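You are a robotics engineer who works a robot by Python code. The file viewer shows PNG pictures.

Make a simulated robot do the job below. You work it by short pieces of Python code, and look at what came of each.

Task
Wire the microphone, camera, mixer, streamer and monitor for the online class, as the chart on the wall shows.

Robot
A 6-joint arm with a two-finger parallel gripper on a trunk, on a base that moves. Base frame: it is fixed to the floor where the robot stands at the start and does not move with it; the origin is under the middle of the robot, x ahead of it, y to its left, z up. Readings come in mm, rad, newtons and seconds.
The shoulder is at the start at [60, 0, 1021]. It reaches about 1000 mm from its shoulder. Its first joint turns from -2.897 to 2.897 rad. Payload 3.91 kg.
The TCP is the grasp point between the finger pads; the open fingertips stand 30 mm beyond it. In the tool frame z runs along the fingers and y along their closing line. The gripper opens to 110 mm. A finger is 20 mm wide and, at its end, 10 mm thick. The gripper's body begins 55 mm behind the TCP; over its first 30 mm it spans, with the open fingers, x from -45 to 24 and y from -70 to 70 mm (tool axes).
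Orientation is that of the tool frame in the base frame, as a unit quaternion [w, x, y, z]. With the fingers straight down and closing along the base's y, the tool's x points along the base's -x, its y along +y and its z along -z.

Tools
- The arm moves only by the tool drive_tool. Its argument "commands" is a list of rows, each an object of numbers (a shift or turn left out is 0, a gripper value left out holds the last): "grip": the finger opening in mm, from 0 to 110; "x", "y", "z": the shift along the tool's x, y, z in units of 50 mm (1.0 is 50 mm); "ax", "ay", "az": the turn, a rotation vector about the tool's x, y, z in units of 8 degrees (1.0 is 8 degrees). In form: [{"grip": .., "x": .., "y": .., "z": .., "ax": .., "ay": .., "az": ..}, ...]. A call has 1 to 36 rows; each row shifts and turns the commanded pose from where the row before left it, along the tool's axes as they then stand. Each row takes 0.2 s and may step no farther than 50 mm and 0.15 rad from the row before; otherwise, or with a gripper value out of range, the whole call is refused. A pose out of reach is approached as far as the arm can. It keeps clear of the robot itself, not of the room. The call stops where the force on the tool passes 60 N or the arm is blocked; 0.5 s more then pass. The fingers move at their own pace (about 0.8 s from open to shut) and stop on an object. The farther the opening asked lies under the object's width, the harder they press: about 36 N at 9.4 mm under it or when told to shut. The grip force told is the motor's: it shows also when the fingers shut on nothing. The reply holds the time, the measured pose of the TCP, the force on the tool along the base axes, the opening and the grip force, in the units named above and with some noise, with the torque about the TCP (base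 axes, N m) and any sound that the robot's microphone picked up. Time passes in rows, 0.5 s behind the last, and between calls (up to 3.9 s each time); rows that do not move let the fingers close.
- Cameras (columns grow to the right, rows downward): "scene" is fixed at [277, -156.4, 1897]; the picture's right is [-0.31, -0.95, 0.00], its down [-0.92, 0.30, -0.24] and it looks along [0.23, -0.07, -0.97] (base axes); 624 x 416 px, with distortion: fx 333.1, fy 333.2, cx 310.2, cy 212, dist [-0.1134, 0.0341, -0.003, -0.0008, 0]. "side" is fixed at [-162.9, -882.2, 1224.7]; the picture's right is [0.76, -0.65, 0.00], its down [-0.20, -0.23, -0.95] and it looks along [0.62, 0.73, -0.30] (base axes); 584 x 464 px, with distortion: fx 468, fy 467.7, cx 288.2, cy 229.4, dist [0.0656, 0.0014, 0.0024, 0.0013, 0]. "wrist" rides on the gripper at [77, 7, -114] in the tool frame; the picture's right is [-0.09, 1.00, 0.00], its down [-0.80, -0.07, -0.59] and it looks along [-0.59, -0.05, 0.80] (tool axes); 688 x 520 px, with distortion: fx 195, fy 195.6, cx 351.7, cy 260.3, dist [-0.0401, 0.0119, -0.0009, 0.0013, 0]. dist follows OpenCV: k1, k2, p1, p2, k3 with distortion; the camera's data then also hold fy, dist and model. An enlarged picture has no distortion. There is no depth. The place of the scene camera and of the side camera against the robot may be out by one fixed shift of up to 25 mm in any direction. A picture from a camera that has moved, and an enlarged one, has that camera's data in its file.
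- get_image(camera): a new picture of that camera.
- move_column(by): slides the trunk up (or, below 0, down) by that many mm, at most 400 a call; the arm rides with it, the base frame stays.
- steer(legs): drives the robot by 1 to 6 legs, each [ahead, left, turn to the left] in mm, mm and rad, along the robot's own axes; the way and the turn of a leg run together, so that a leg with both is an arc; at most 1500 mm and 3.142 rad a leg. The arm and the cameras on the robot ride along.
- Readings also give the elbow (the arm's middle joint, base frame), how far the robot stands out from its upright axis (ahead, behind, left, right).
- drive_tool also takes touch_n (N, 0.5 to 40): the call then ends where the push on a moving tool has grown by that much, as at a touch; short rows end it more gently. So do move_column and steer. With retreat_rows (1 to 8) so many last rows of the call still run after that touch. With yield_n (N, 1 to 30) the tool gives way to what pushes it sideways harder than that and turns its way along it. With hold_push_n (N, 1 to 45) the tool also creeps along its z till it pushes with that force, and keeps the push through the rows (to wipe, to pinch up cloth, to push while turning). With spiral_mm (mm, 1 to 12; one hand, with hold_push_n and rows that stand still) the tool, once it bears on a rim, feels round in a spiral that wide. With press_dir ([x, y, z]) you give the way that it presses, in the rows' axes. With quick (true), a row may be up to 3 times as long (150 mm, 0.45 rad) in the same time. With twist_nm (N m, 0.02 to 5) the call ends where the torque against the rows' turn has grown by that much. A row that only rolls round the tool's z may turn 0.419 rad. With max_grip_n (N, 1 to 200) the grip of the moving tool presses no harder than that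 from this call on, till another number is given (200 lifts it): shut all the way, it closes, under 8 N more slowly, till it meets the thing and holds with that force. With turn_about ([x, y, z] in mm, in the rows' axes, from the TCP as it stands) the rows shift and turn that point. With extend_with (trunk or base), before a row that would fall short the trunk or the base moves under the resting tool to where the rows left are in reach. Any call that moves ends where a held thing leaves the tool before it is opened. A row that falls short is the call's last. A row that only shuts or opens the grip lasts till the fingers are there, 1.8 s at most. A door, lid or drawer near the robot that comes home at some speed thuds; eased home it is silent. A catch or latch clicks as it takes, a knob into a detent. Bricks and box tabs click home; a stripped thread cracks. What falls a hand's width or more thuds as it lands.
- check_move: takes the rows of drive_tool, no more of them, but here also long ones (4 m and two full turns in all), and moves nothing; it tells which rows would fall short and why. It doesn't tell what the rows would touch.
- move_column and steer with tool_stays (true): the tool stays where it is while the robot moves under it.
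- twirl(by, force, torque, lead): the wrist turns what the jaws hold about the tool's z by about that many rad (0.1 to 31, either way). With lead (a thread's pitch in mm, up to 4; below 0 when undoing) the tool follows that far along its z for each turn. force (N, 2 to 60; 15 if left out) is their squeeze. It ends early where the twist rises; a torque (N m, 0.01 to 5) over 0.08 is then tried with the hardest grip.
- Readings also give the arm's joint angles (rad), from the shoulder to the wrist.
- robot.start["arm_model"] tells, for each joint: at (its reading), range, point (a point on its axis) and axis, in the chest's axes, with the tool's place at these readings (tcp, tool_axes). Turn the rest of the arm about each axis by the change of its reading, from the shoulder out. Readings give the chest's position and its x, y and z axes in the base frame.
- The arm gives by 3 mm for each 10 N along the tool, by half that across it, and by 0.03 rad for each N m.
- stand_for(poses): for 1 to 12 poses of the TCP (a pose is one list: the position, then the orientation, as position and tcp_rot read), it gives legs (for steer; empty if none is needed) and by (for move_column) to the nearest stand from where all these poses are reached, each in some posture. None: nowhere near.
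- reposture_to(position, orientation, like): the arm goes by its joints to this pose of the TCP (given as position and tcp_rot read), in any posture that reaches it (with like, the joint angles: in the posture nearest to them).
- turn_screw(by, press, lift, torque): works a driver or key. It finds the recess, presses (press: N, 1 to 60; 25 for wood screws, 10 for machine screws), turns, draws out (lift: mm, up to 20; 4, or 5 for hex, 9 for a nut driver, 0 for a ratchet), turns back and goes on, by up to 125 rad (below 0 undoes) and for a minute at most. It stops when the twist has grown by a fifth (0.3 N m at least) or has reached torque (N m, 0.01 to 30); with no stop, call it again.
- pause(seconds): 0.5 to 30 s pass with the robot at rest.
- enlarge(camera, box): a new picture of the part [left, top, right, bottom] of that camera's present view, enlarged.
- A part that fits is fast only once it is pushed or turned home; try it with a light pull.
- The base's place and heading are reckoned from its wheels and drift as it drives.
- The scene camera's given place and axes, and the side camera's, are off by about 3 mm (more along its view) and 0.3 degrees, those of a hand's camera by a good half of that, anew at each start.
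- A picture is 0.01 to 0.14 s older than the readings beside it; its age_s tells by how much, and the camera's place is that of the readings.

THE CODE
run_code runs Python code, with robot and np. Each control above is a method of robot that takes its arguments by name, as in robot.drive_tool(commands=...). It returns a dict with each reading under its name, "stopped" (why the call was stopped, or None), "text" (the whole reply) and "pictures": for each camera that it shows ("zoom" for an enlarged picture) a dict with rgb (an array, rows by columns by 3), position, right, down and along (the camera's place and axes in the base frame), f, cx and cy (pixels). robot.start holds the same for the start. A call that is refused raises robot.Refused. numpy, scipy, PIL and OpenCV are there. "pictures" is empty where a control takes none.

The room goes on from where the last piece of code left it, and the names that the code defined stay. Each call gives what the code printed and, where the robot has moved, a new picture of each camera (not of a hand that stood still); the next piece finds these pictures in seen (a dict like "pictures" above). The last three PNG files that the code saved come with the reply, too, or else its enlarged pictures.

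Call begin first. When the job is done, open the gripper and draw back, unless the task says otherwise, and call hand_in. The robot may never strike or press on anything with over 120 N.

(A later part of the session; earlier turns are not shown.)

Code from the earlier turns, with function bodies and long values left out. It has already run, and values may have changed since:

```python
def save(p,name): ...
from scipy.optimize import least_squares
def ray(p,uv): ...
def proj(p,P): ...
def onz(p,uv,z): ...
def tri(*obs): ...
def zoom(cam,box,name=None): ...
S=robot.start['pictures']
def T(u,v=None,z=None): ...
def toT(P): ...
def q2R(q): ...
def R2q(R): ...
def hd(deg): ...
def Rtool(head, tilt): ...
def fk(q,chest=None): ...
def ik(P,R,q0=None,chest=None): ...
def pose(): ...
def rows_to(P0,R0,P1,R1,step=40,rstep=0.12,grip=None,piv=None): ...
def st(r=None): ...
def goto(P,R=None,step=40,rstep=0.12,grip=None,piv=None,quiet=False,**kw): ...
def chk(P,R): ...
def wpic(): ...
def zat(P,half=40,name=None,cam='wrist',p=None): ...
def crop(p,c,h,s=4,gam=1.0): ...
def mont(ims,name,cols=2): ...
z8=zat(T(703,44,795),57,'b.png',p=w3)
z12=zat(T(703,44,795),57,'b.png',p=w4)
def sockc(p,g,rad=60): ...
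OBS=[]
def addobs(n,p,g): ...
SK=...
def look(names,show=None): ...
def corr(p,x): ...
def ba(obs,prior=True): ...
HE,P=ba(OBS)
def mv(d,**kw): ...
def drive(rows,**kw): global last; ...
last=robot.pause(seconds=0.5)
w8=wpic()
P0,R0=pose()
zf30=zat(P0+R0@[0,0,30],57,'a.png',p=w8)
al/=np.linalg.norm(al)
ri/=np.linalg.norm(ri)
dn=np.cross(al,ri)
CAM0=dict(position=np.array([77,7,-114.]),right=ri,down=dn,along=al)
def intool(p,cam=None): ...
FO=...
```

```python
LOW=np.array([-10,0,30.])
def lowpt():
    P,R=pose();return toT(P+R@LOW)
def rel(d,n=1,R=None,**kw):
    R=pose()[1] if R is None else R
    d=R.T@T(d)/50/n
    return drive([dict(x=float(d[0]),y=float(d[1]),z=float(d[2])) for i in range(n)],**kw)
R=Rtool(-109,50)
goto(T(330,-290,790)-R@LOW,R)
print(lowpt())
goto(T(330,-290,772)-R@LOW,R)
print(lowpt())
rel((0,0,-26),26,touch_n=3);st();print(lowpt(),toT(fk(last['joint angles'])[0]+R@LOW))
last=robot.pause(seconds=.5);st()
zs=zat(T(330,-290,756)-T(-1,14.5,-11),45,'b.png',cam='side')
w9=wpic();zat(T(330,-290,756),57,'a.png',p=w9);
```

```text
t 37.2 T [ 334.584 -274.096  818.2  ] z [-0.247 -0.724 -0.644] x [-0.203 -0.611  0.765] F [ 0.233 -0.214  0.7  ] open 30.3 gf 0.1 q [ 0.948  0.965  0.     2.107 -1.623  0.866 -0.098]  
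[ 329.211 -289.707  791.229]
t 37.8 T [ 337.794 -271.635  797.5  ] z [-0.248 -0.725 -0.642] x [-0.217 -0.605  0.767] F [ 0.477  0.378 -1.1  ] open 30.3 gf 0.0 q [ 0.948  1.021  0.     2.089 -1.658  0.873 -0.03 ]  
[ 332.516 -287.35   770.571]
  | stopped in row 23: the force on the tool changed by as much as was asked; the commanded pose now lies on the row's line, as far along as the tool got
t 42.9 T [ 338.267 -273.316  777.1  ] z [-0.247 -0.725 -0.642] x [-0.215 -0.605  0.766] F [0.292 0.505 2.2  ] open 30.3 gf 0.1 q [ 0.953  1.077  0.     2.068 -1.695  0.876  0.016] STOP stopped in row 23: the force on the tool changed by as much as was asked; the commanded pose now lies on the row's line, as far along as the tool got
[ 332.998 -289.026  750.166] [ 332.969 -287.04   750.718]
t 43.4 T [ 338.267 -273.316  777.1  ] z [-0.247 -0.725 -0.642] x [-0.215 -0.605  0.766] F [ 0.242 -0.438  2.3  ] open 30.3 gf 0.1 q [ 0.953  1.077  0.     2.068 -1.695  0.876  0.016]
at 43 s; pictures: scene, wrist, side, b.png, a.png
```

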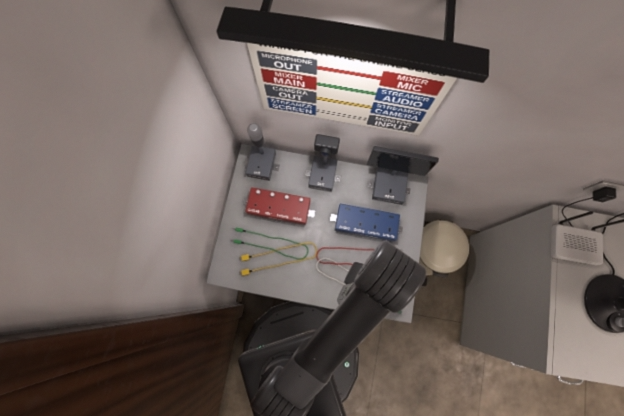

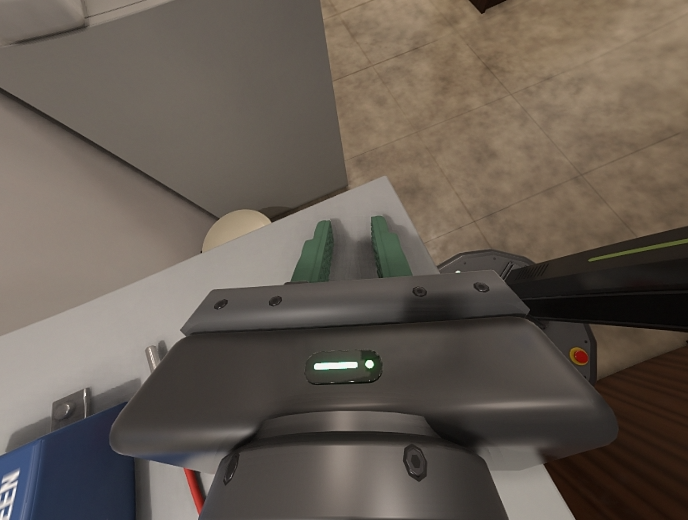

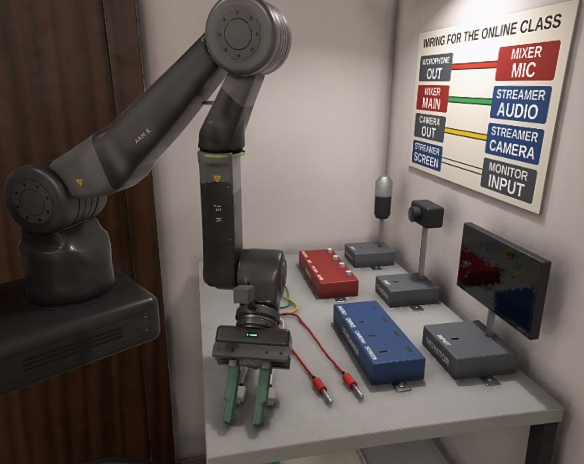

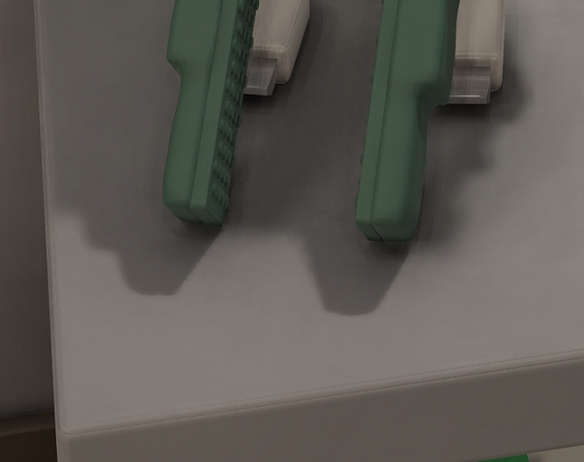

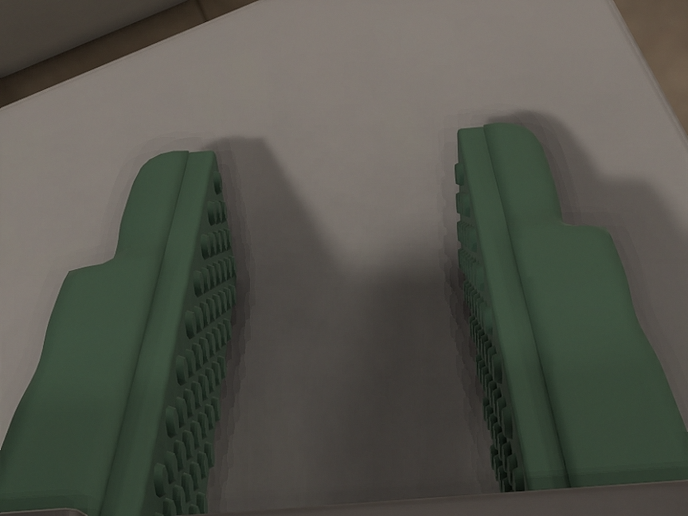

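```python
rel((0,0,30),2)
ZT=750.2;ZD=790.2
def ba2(obs):
    names=sorted(set(n for n,_,_ in obs))
    def f(x):
        r=[]
        for n,p,c in obs:
            i=names.index(n);X=np.r_[x[8+2*i:10+2*i],ZD+x[6]];q=corr(p,x[:6])
            r.append((proj(q,X)-c)*np.linalg.norm(X-q['position'])/q['f']/0.7)
        cam=corr(CAM0,x[:6])
        for p,c,X in FO:
            X=np.array(X,float);X[1]+=np.sign(X[1])*x[7]
            r.append((proj(intool(p,cam),X)-c)*160/p['f']/0.25)
        return np.r_[np.concatenate(r),x[:2]/2,x[2]/5,x[3:6]/.003,x[6]/1,x[7]/.4]
    x0=np.r_[np.zeros(8),np.concatenate([SK[n][:2] for n in names])]
    s=least_squares(f,x0,x_scale=np.r_[np.ones(3),np.ones(3)*.003,np.ones(len(x0)-6)])
    print(s.x[:3],np.degrees(s.x[3:6]),s.x[6:8]);print(s.fun[:2*len(obs)].std()*.7,s.fun[2*len(obs):])
    P={n:np.r_[s.x[8+2*i:10+2*i],ZD+s.x[6]] for i,n in enumerate(names)}
    for n in names: print(n,toT(P[n]))
    return s.x[:6],P
HE,P=ba2(OBS);SK.update(P);CAMT=corr(CAM0,HE);print(CAMT)
```

```text
[-0.592  1.46   4.181] [0.074 0.065 0.482] [0.495 0.451]
0.42366805383321193 [ 0.276 -0.298  0.575  0.317 -0.863 -1.913 -0.647  2.195 -1.032 -0.818  0.567 -1.177 -0.296  0.73   0.836  0.432  0.377  2.802  0.495  1.127]
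audio [567.348 -59.644 790.695]
camera [ 567.307 -159.668  790.695]
camout [702.526  43.398 790.695]
drive [ 567.392 -109.616  790.695]
guitar [567.359 249.318 790.695]
input [ 702.946 -195.107  790.695]
main [566.764  98.305 790.695]
mic [567.258 199.12  790.695]
micout [703.038 269.434 790.695]
phones [566.871 148.355 790.695]
screen [ 567.248 -209.722  790.695]
{'position': array([  73.406,    6.088, -111.507]), 'right': array([-0.094,  0.996, -0.006]), 'down': array([-0.801, -0.079, -0.594]), 'along': array([-0.592, -0.051,  0.805])}
at 44 s; pictures: scene, wrist, side
```

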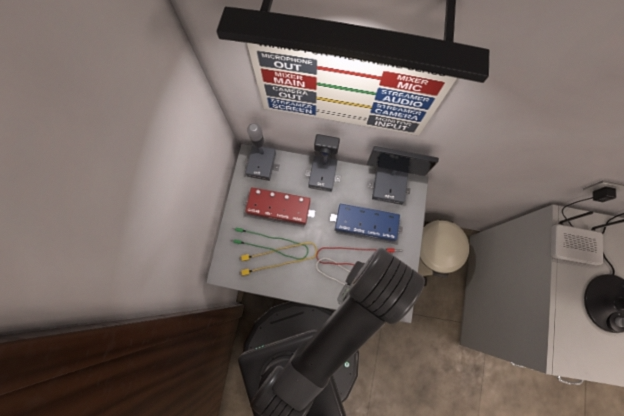

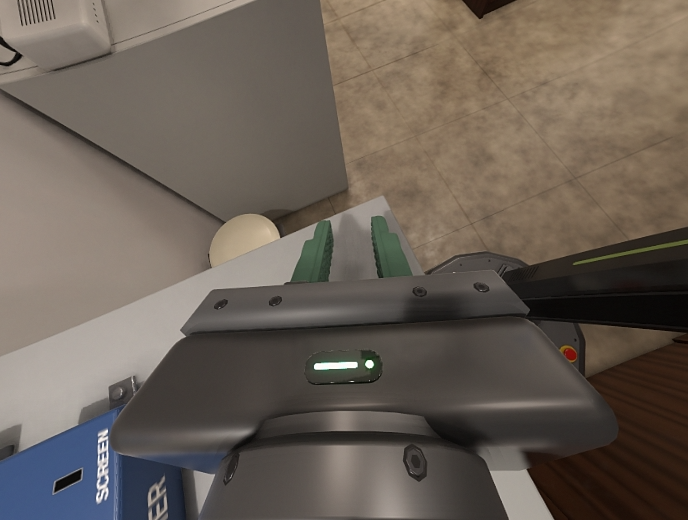

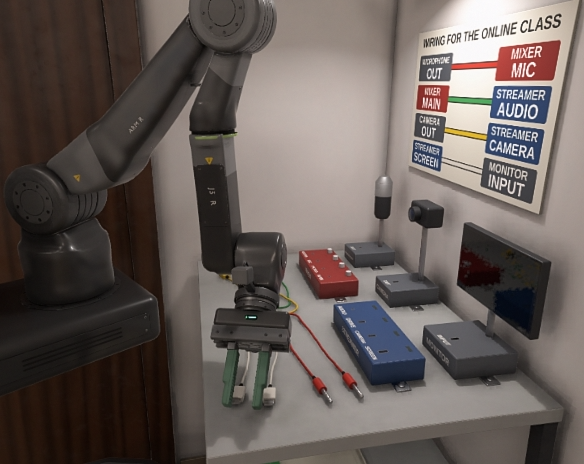

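```python
C0=np.stack([ri,dn,al],1)
def orth(M):
    u,_,vt=np.linalg.svd(M);return u@vt
FKB=np.zeros(3)
def fpose(w=None):
    w=wpic() if w is None else w
    P1,R1=np.array(last['position'],float),q2R(last['tcp_rot'])
    R2=orth(np.stack([w['right'],w['down'],w['along']],1))@C0.T
    P3,R3,_=fk(last['joint angles'])
    R=orth(R1+R2+R3);P2=np.array(w['position'])-R@CAM0['position']
    return (P1+P2+P3)/3,R
def cw(p,PR=None):
    # picture with calibrated camera on fused tool pose
    P,R=fpose() if PR is None else PR
    q=dict(p);q['position']=P+R@CAMT['position']
    for k in('right','down','along'): q[k]=R@CAMT[k]
    return q
def go(P,R=None,step=40,rstep=0.12,grip=None,piv=None,quiet=False,**kw):
    P0,R0=fpose();R=R0 if R is None else R
    rows=rows_to(P0,R0,np.array(P,float),R,step,rstep,grip,piv)
    while rows:
        drive(rows[:36],**kw);rows=rows[36:]
        if last['stopped']:break
    if not quiet: st()
    return last
def ztool(X,half=57,name=None):
    u,v=proj(intool(S['wrist']),np.array(X,float));hh=half*520/688
    return zoom('wrist',[u-half,v-hh,u+half,v+hh],name)
cs=[toT(onz(corr(zf30,HE),c,760.5)) for c in [(359,345),(451,336),(372,477),(465,467)]];print(np.array(cs))
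fr=(cs[0]+cs[1])/2;d=fr-(cs[2]+cs[3])/2;h=np.degrees(np.arctan2(d[1],d[0]));print(fr,h,np.linalg.norm(d),np.linalg.norm(cs[0]-cs[1]))
R=Rtool(h,50);L=T(fr[0],fr[1],ZT+16)-16*hd(h)
go(L-R@LOW+[0,0,15],R);go(L-R@LOW,R)
z=cw(ztool((0,0,30),57,'a.png'))
```

```text
[[ 333.293 -240.834  760.5  ]
 [ 315.662 -234.703  760.5  ]
 [ 341.916 -215.266  760.5  ]
 [ 324.295 -209.434  760.5  ]]
[ 324.478 -237.769  760.5  ] -108.7487650319492 26.843199299273312 18.667074168083637
t 45.2 T [ 337.117 -205.955  807.6  ] z [-0.245 -0.729 -0.639] x [-0.204 -0.606  0.769] F [ 0.127  0.184 -1.2  ] open 30.7 gf 0.1 q [ 0.737  0.984  0.     2.159 -1.48   0.878  0.003]  
t 45.8 T [ 335.754 -207.623  792.6  ] z [-0.25  -0.722 -0.645] x [-0.201 -0.613  0.764] F [ 0.195  0.68  -0.1  ] open 30.7 gf 0.0 q [ 0.754  1.03   0.     2.15  -1.52   0.867  0.042]
at 46 s; pictures: scene, wrist, side, a.png
```

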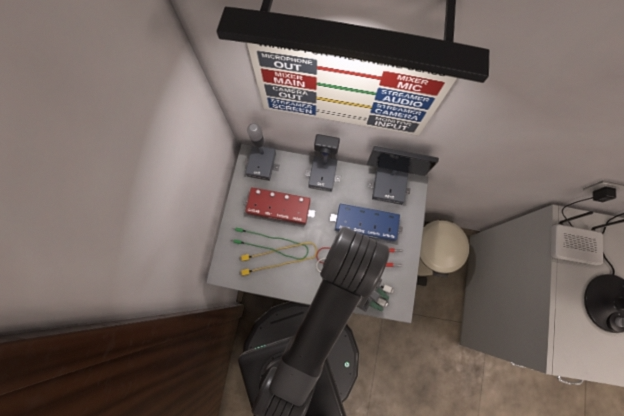

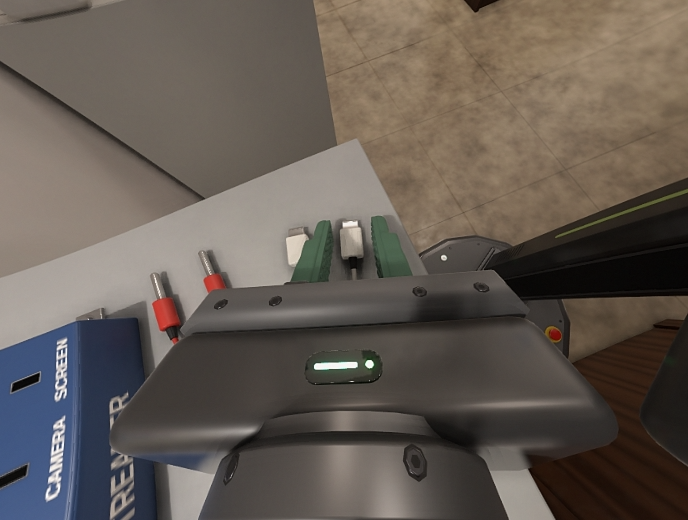

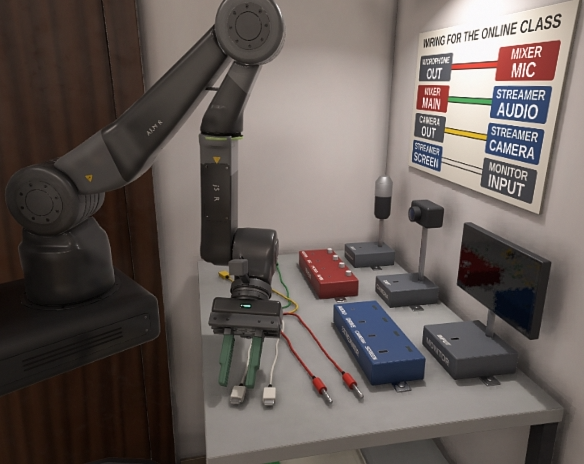

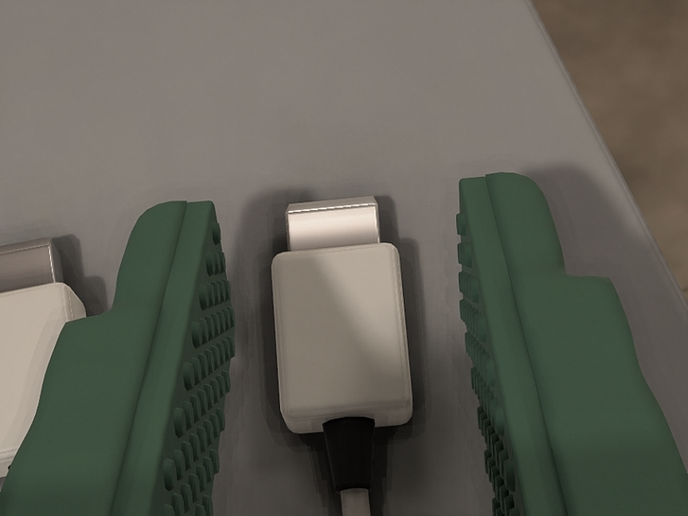

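```python
cs=[toT(onz(z,c,759.7)) for c in [(271,253),(398,241),(282,418),(413,405)]];print(np.array(cs))
fr=(cs[0]+cs[1])/2;d=fr-(cs[2]+cs[3])/2;h=np.degrees(np.arctan2(d[1],d[0]));print(fr,h,np.linalg.norm(d),np.linalg.norm(cs[0]-cs[1]))
print([toT(onz(z,c,757)) for c in [(287,204),(375,196)]])
R=Rtool(h,50);L=T(fr[0],fr[1],ZT+5)-16*hd(h)
go(L-R@LOW,R,step=10)
rel((0,0,-9),18,touch_n=2);st();print(lowpt())
rel((0,0,1.2));st();print(lowpt())
z=cw(ztool((0,0,30),57,'a.png'))
```

```text
[[ 335.763 -239.526  759.7  ]
 [ 317.783 -233.643  759.7  ]
 [ 343.629 -215.366  759.7  ]
 [ 325.648 -209.7    759.7  ]]
[ 326.773 -236.585  759.7  ] -108.10864843544961 25.305041574731334 18.918464255398945
[array([ 330.465, -247.125,  757.   ]), array([ 317.695, -242.867,  757.   ])]
t 46.7 T [ 336.494 -207.1    782.6  ] z [-0.238 -0.727 -0.644] x [-0.204 -0.611  0.765] F [-1.564 -0.065  0.3  ] open 30.7 gf 0.0 q [ 0.754  1.065  0.     2.145 -1.562  0.871  0.093]  
  | stopped in row 12: the force on the tool changed by as much as was asked; the commanded pose now lies on the row's line, as far along as the tool got
t 49.5 T [ 336.691 -205.391  776.7  ] z [-0.238 -0.728 -0.643] x [-0.202 -0.611  0.766] F [0.614 1.368 2.6  ] open 30.7 gf 0.2 q [ 0.75   1.077  0.     2.14  -1.564  0.869  0.099] STOP stopped in row 12: the force on the tool changed by as much as was asked; the commanded pose now lies on the row's line, as far along as the tool got
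[ 331.568 -221.117  749.747]
t 50.1 T [ 338.05  -205.782  777.2  ] z [-0.238 -0.727 -0.644] x [-0.204 -0.611  0.765] F [-0.378  0.477 -0.2  ] open 30.7 gf 0.1 q [ 0.754  1.075  0.     2.142 -1.567  0.869  0.101]  
[ 332.954 -221.478  750.225]
at 50 s; pictures: scene, wrist, side, a.png
```

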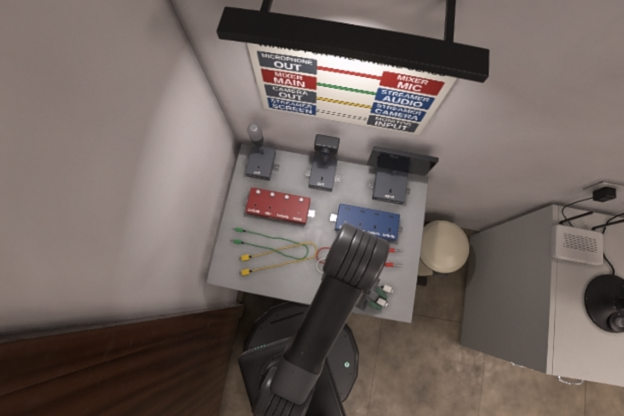

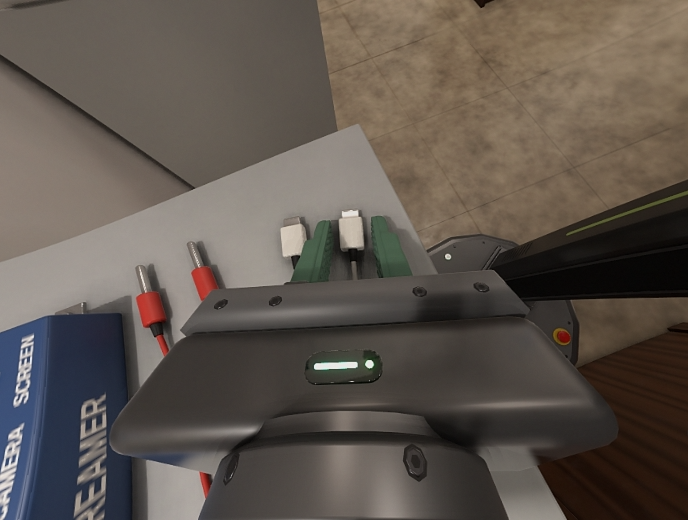

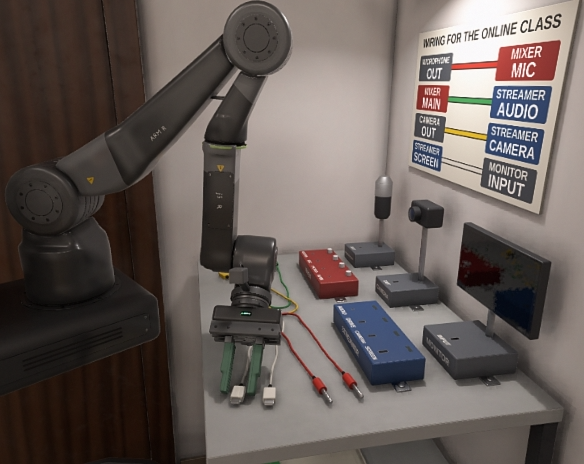

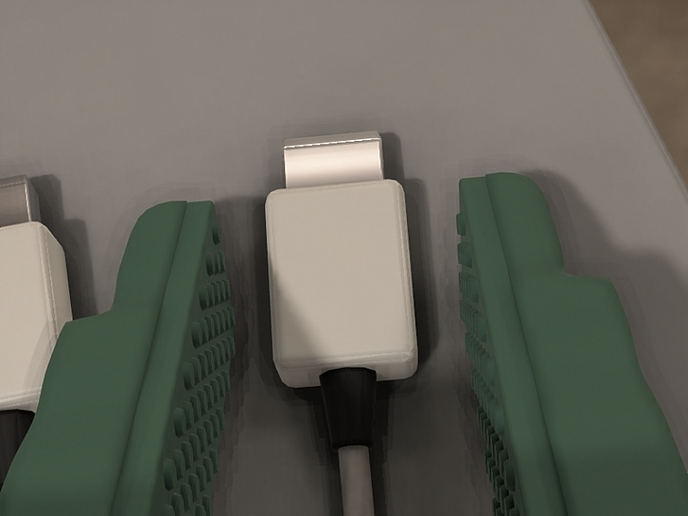

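```python
drive([dict(grip=22),dict(grip=0)]);drive([{},{}]);st()
za=ztool((0,0,30),57,'a.png')
rel((0,0,30),3);st()
zb=ztool((0,0,30),57,'b.png')
SH=T(-1,15,-15.5)
def zside(P,half=45,name=None,cam='side'): return zat(np.array(P)-SH,half,name,cam=cam)
P,R=fpose();zside(P+R@[0,0,30],45,'c.png');
```

```text
| mean force: [0.14, -0.01, 0.16]
  | mean force: [0.31, -0.15, 0.85]
t 52.1 T [ 338.119 -205.287  777.7  ] z [-0.237 -0.728 -0.643] x [-0.199 -0.611  0.766] F [-0.097  0.175  0.   ] open 18.0 gf 36.0 q [ 0.75   1.073  0.     2.142 -1.562  0.871  0.098]  
t 53.1 T [ 337.713 -204.14   809.1  ] z [-0.239 -0.727 -0.644] x [-0.2   -0.612  0.765] F [0.352 1.223 0.   ] open 17.9 gf 35.8 q [ 0.738  0.983  0.     2.164 -1.491  0.871  0.007]
at 53 s; pictures: scene, wrist, side, a.png, b.png, c.png
```

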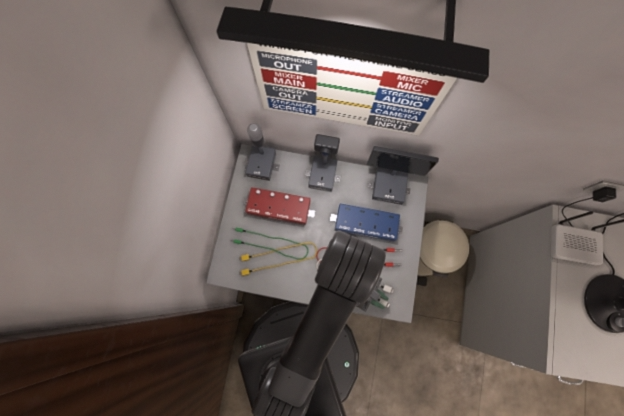

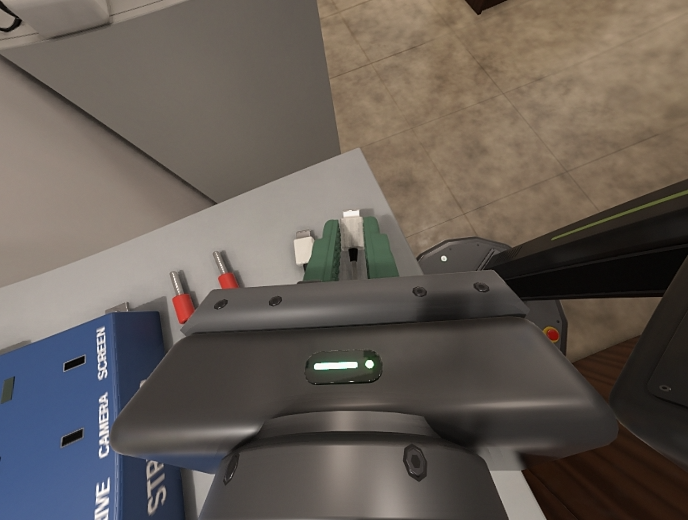

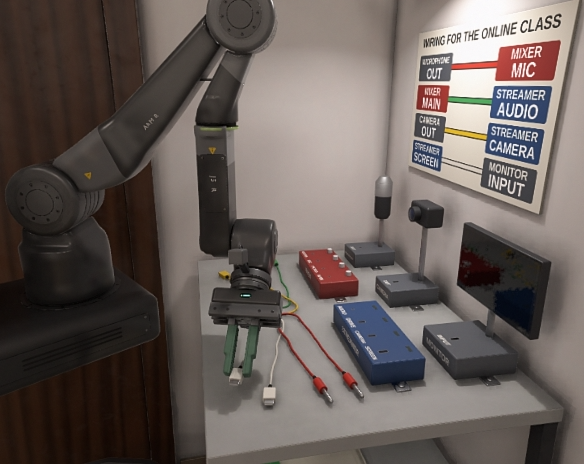

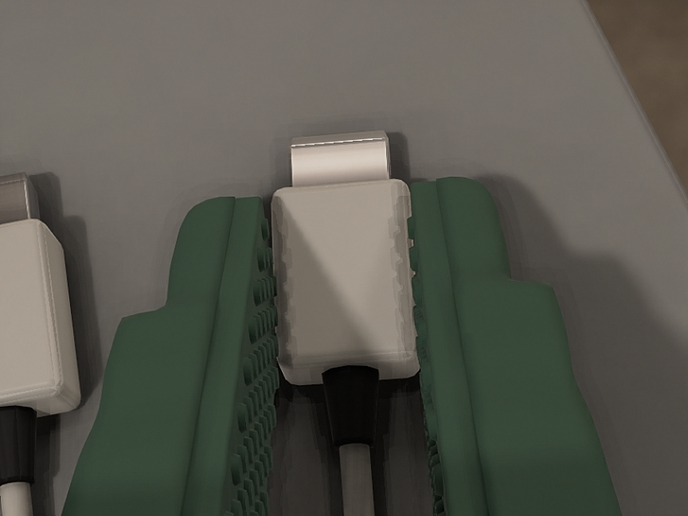

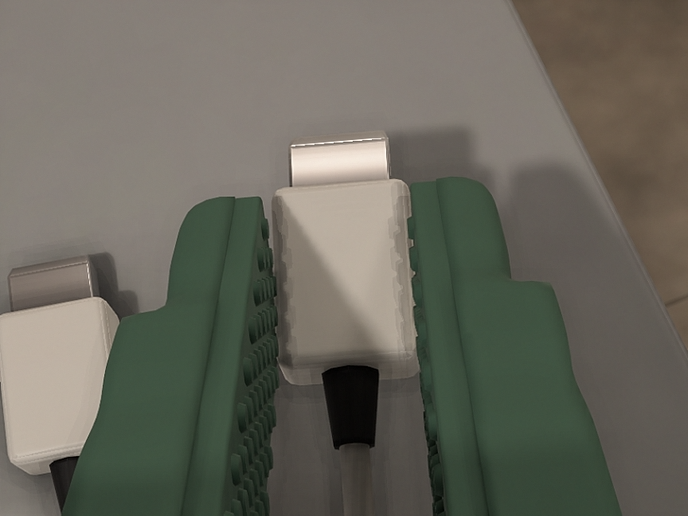

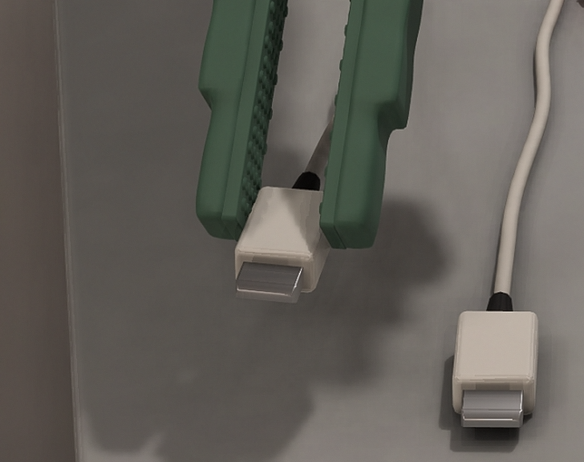

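```python
def plugframe(a):
    a=np.radians(a);return np.array([np.cos(a),0,np.sin(a)]),np.array([np.sin(a),0,-np.cos(a)])
def onplane(p,c,X0,n):
    o,d=ray(p,c);return o+d*((X0-o)@n)/(d@n)
dT,nT=plugframe(50)
zt=intool(zb)
for c,hh in [((272,190),11),((409,178),11),((281,368),11),((418,357),11),((292,137),6.7),((386,130),6.7),((289,187),7.4),((390,179),7.4)]:
    X=onplane(zt,c,LOW+hh*nT,nT)-LOW;print(c,X@dT,X[1])
X=onplane(zt,(339,133),LOW+6.7*nT,nT);TIP=X-1.5*nT;print(TIP)
def tippose(Ptip,R): return np.array(Ptip)-R@TIP
P,R=fpose();go(P+[0,0,70],R)
R=Rtool(-90,-40)
q,e=ik(tippose(SK['screen']+[0,0,10],R),R);print(q,e)
go(tippose(T(480,-200,890),Rtool(-95,0)),Rtool(-95,0),piv=TIP,step=25)
go(tippose(SK['screen']+[0,0,40],R),R,piv=TIP,step=25)
z=cw(ztool(TIP+15*dT,57,'a.png'));zside(SK['screen']+[0,0,25],45,'c.png');
```

```text
(272, 190) 15.54720263100396 -8.733741172401157
(409, 178) 15.482921692757017 9.751967575824157
(281, 368) -9.562526096351862 -8.840102446686597
(418, 357) -9.611049137294277 8.941789785078086
(292, 137) 25.421606579214235 -5.95408636250819
(386, 130) 25.15409606731799 7.240855236744733
(289, 187) 17.52509611592452 -6.728448534153167
(390, 179) 17.3494472677183 7.237026959023529
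[10.287  0.663 46.088]
t 54.0 T [ 335.179 -203.485  880.6  ] z [-0.24  -0.727 -0.644] x [-0.201 -0.611  0.765] F [-0.417  0.341  0.1  ] open 17.9 gf 36.4 q [ 0.703  0.771  0.     2.192 -1.309  0.904 -0.225]  
[ 1.246  1.159  0.     1.084 -2.641 -1.433  0.622] 4.3408736521972857e-13
t 56.2 T [ 482.894 -191.827  937.2  ] z [ 0.005 -0.003 -1.   ] x [-0.087 -0.996  0.003] F [ 0.696 -1.672 -0.6  ] open 17.9 gf 35.9 q [ 0.841  0.639  0.     1.569 -0.002  0.927 -1.82 ]  
t 58.5 T [ 567.189 -230.794  870.6  ] z [ 0.003  0.644 -0.765] x [-0.002 -0.765 -0.644] F [ 0.088  0.048 -0.4  ] open 17.9 gf 35.9 q [ 1.07   1.087  0.     0.946  0.578  1.534 -2.283]
at 60 s; pictures: scene, wrist, side, a.png, c.png
```

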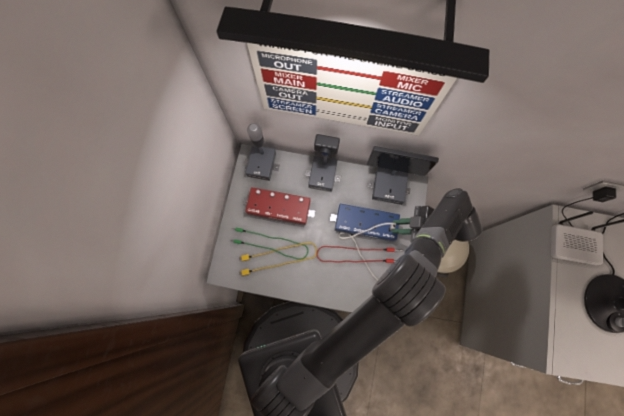

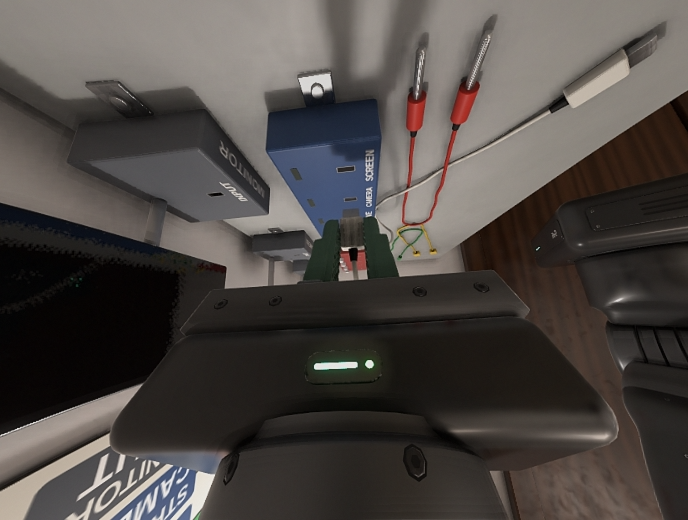

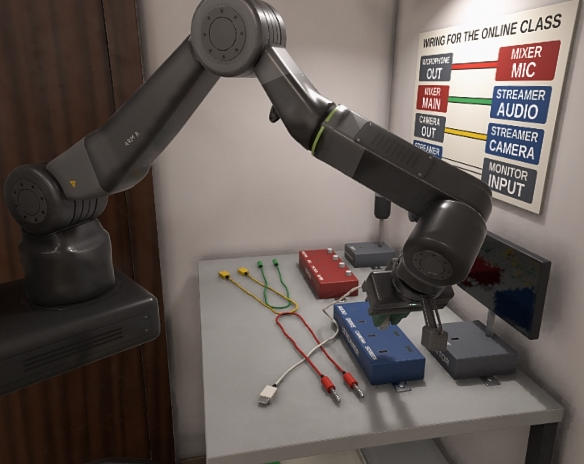

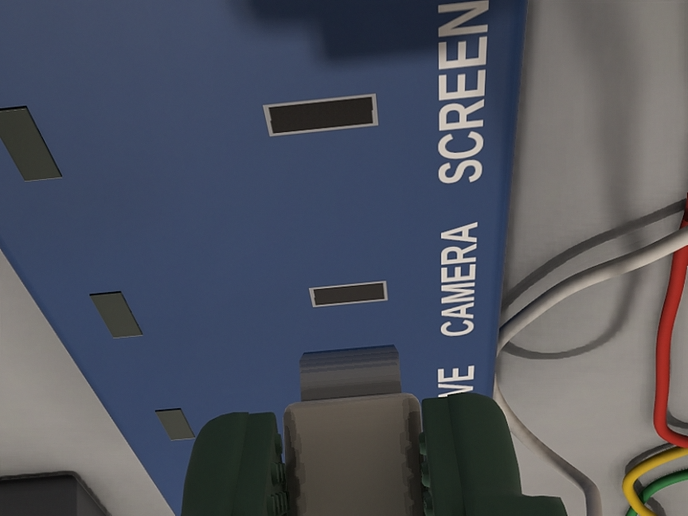

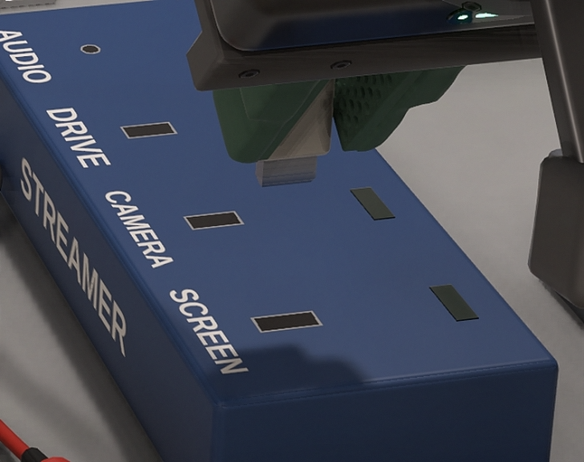

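```python
def chksock(n,half=40):
    PR=fpose();P,R=PR
    z=cw(ztool(TIP,57),PR);g=proj(z,SK[n]);c=sockc(z,g)
    print('tip',toT(P+R@TIP),'axis',toT(R@dT),'sock seen',None if c is None else toT(onz(z,c,SK[n][2])),'tip px',proj(z,P+R@TIP),g,c)
    return z,c
z,c=chksock('screen')
go(tippose(SK['screen']+[0,0,5],R:=Rtool(-90,-40)),R,step=15)
z,c=chksock('screen');mont([crop(z,proj(intool(z),TIP),110,4,.7)],'a.png',1)
zs=zside(SK['screen']+[0,0,5],30);mont([crop(zs,(292,231),110,4,.7)],'c.png',1);print(zs['f'])
```

```text
tip [ 566.157 -208.468  829.194] axis [ 0.002  0.001 -1.   ] sock seen None tip px [346.068 258.745] [321.796  19.697] None
t 60.5 T [ 569.52  -230.876  836.4  ] z [ 0.001  0.645 -0.764] x [-0.001 -0.764 -0.645] F [-0.235 -0.815 -0.7  ] open 17.9 gf 35.9 q [ 1.07   1.145  0.     0.934  0.579  1.496 -2.307]  
tip [ 568.514 -209.407  795.337] axis [ 0.001  0.002 -1.   ] sock seen None tip px [346.068 258.745] [352.675 227.206] None
4596.8
at 61 s; pictures: scene, wrist, side, a.png, c.png
```

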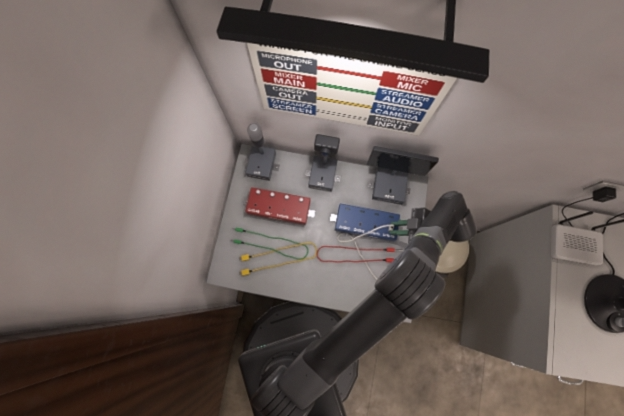

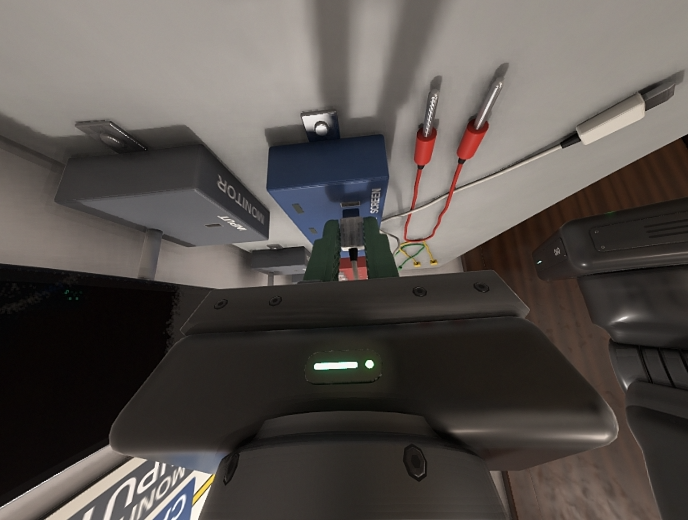

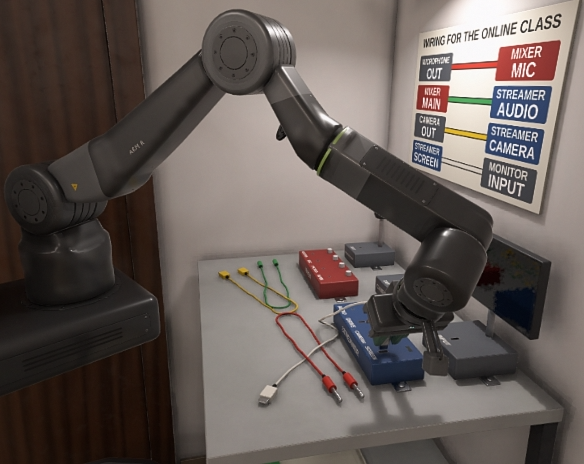

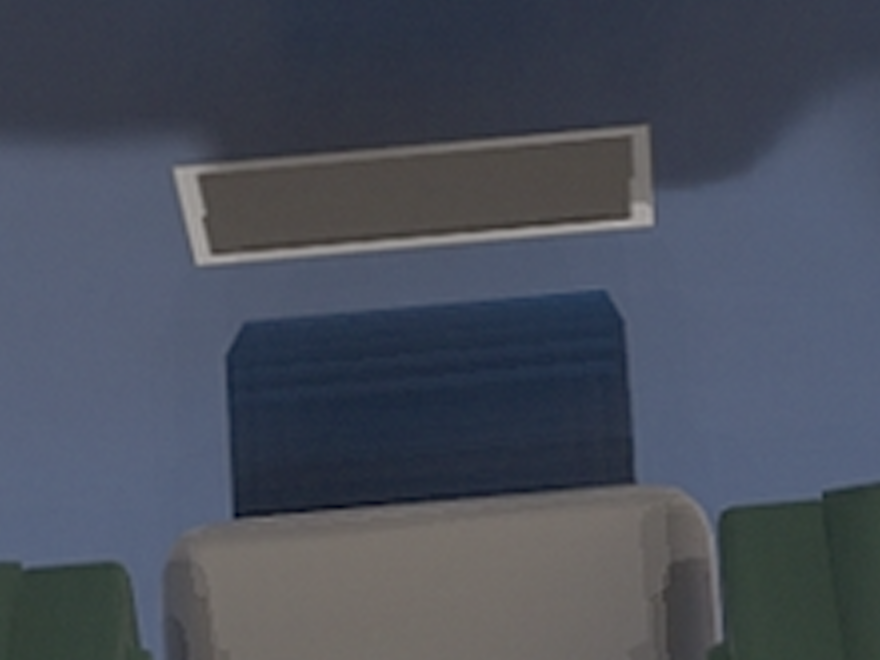

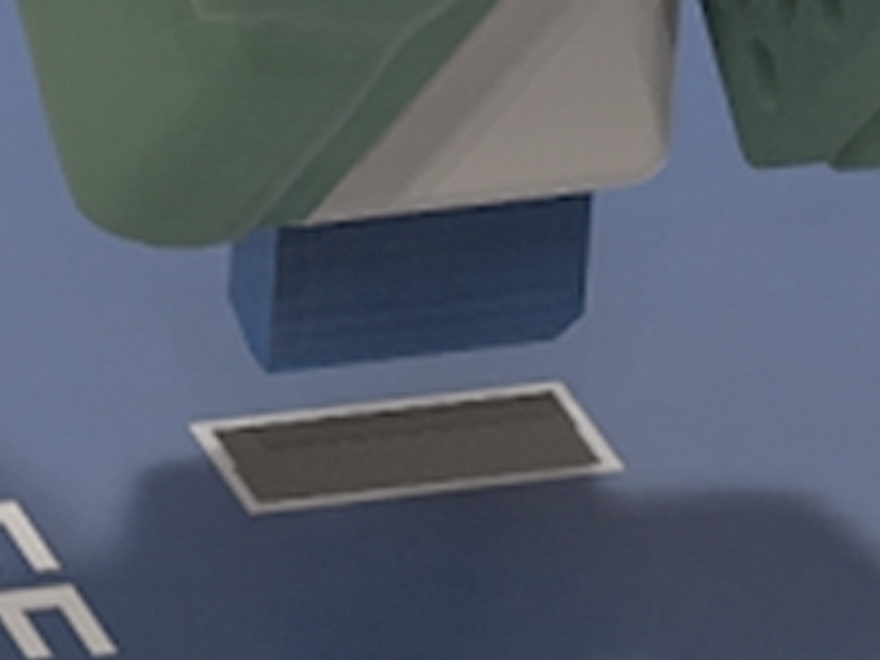

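```python
def tipnow():
    P,R=fpose();return toT(P+R@TIP)
def fm(s=0.5):
    global last
    last=robot.pause(seconds=s);return toT(last['contact_force'])
def views(n,k=''):
    z=ztool(TIP,57);zs=zside(SK[n]+[0,0,5],30)
    mont([crop(z,proj(intool(z),TIP)+[0,30],130,2.5,.7),crop(zs,(292,211),130,2.5,.7)],'a%s.png'%k,2);return z,zs
rel((0,-0.4,0))
rel((0,0,-13),26,touch_n=5);print(tipnow(),fm(),toT(last['moment']))
views('screen');
```

```text
| stopped in row 20: the force on the tool changed by as much as was asked; the commanded pose now lies on the row's line, as far along as the tool got
[ 568.418 -210.168  788.036] [ 0.579 -2.08  -0.8  ] [-0.052 -0.051 -0.02 ]
at 67 s; pictures: scene, wrist, side, a.png
```

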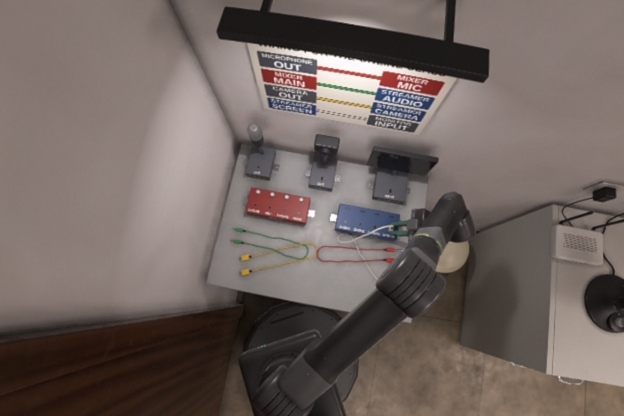

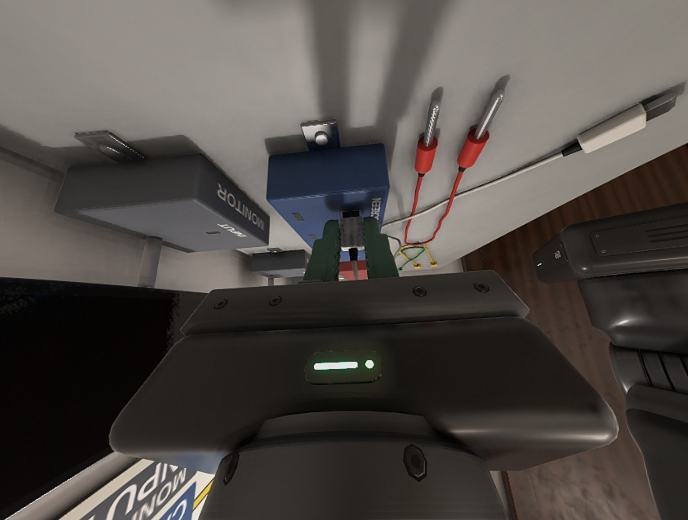

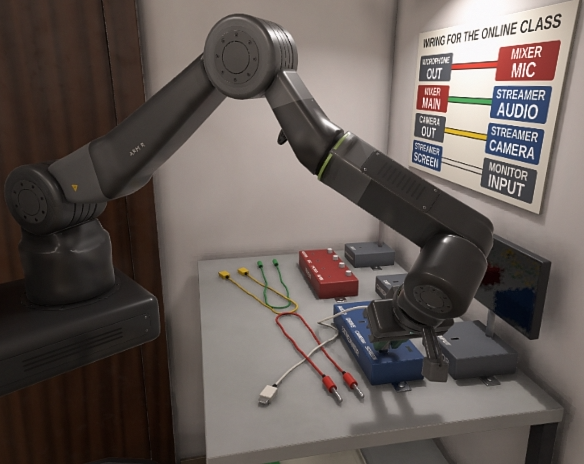

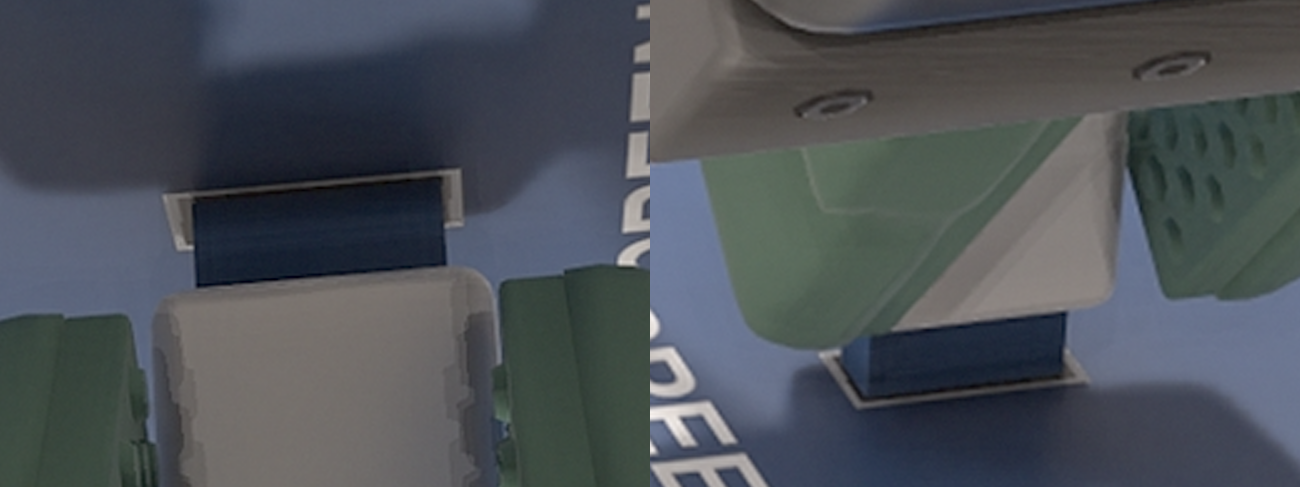

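```python
rel((0,-0.3,0));print(tipnow(),fm())
for i in range(8):
    rel((0,0,-1.2),2,touch_n=20);F=fm();print(tipnow(),F,toT(last['moment']))
    if F[2]>14:break
views('screen');
```

```text
[ 568.229 -210.02   787.654] [ 0.702  1.417 -0.5  ]
[ 567.88  -210.301  787.697] [-0.501  2.351  3.3  ] [0.143 0.01  0.01 ]
[ 568.553 -209.963  787.338] [-0.557  3.692  6.2  ] [0.223 0.009 0.02 ]
[ 567.903 -210.173  787.764] [0.529 2.35  7.1  ] [0.268 0.011 0.04 ]
[ 568.678 -210.486  787.065] [0.11  1.661 8.6  ] [0.251 0.001 0.02 ]
[ 567.795 -210.866  785.819] [-0.289  1.555 10.9  ] [0.308 0.022 0.   ]
[ 568.317 -210.981  783.327] [0.683 1.864 8.1  ] [ 0.236  0.028 -0.01 ]
  | heard: snap
[ 567.849 -210.497  782.652] [0.497 0.961 6.9  ] [0.215 0.004 0.04 ]
[ 567.801 -210.808  782.079] [-1.074  2.149  8.   ] [ 0.229 -0.022  0.01 ]
at 77 s; pictures: scene, wrist, side, a.png
```

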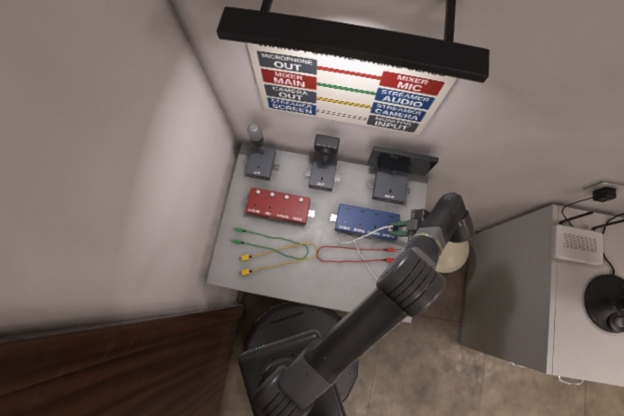

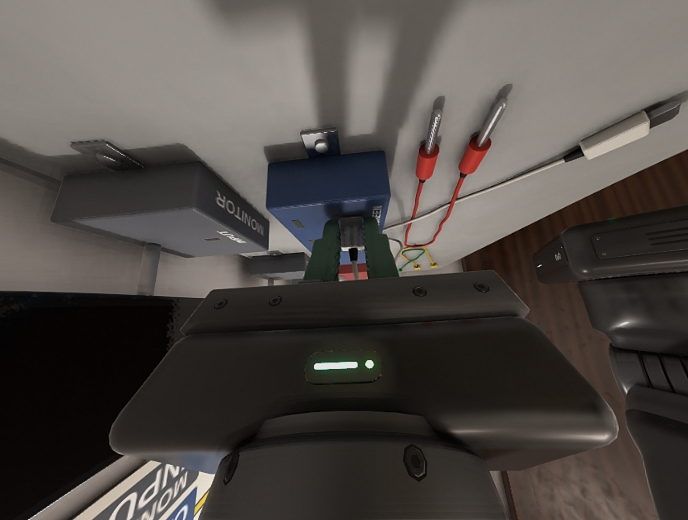

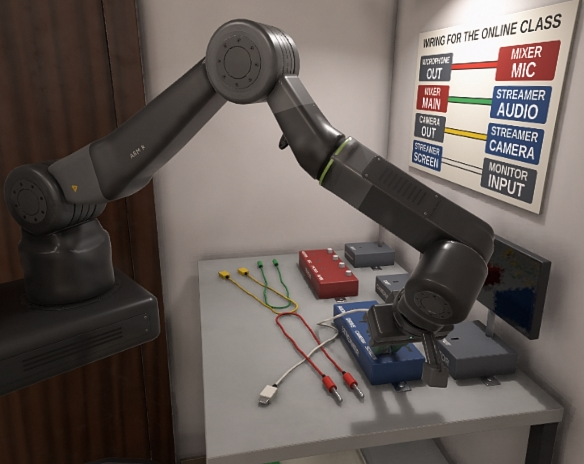

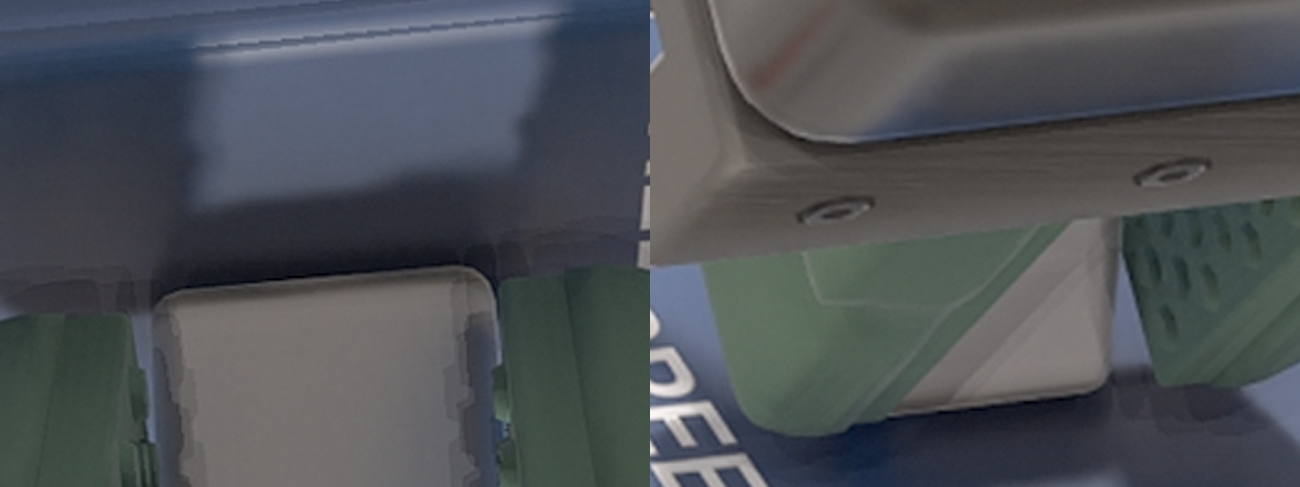

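```python
rel((0,0,1.5));print(tipnow(),fm())
drive([dict(grip=34)]);st()
drive([dict(z=-0.4)]*3);st()
rel((0,0,40),2);st()
zside(SK['screen']+[0,0,25],50,'a.png');zside(SK['screen']+[0,0,25],50,'b.png',cam='scene');
```

```text
[ 567.816 -210.792  782.046] [-0.415  1.37   6.3  ]
  | mean force: [0.52, -0.14, -0.41]
t 79.0 T [ 569.935 -232.246  822.7  ] z [-0.008  0.65  -0.759] x [ 0.001 -0.76  -0.65 ] F [-0.689  0.419  0.   ] open 33.8 gf 0.1 q [ 1.07   1.175  0.     0.916  0.578  1.497 -2.318]  
t 80.0 T [ 571.789 -270.304  866.8  ] z [-0.008  0.643 -0.766] x [ 0.002 -0.766 -0.643] F [-0.479 -1.407 -0.7  ] open 33.8 gf 0.0 q [ 1.115  1.15   0.     0.82   0.552  1.614 -2.286]  
t 80.9 T [ 570.847 -270.254  907.5  ] z [-0.006  0.642 -0.766] x [-0.    -0.766 -0.642] F [-0.097  0.175 -0.4  ] open 33.8 gf 0.0 q [ 1.115  1.089  0.     0.819  0.553  1.665 -2.255]
at 81 s; pictures: scene, wrist, side, a.png, b.png
```

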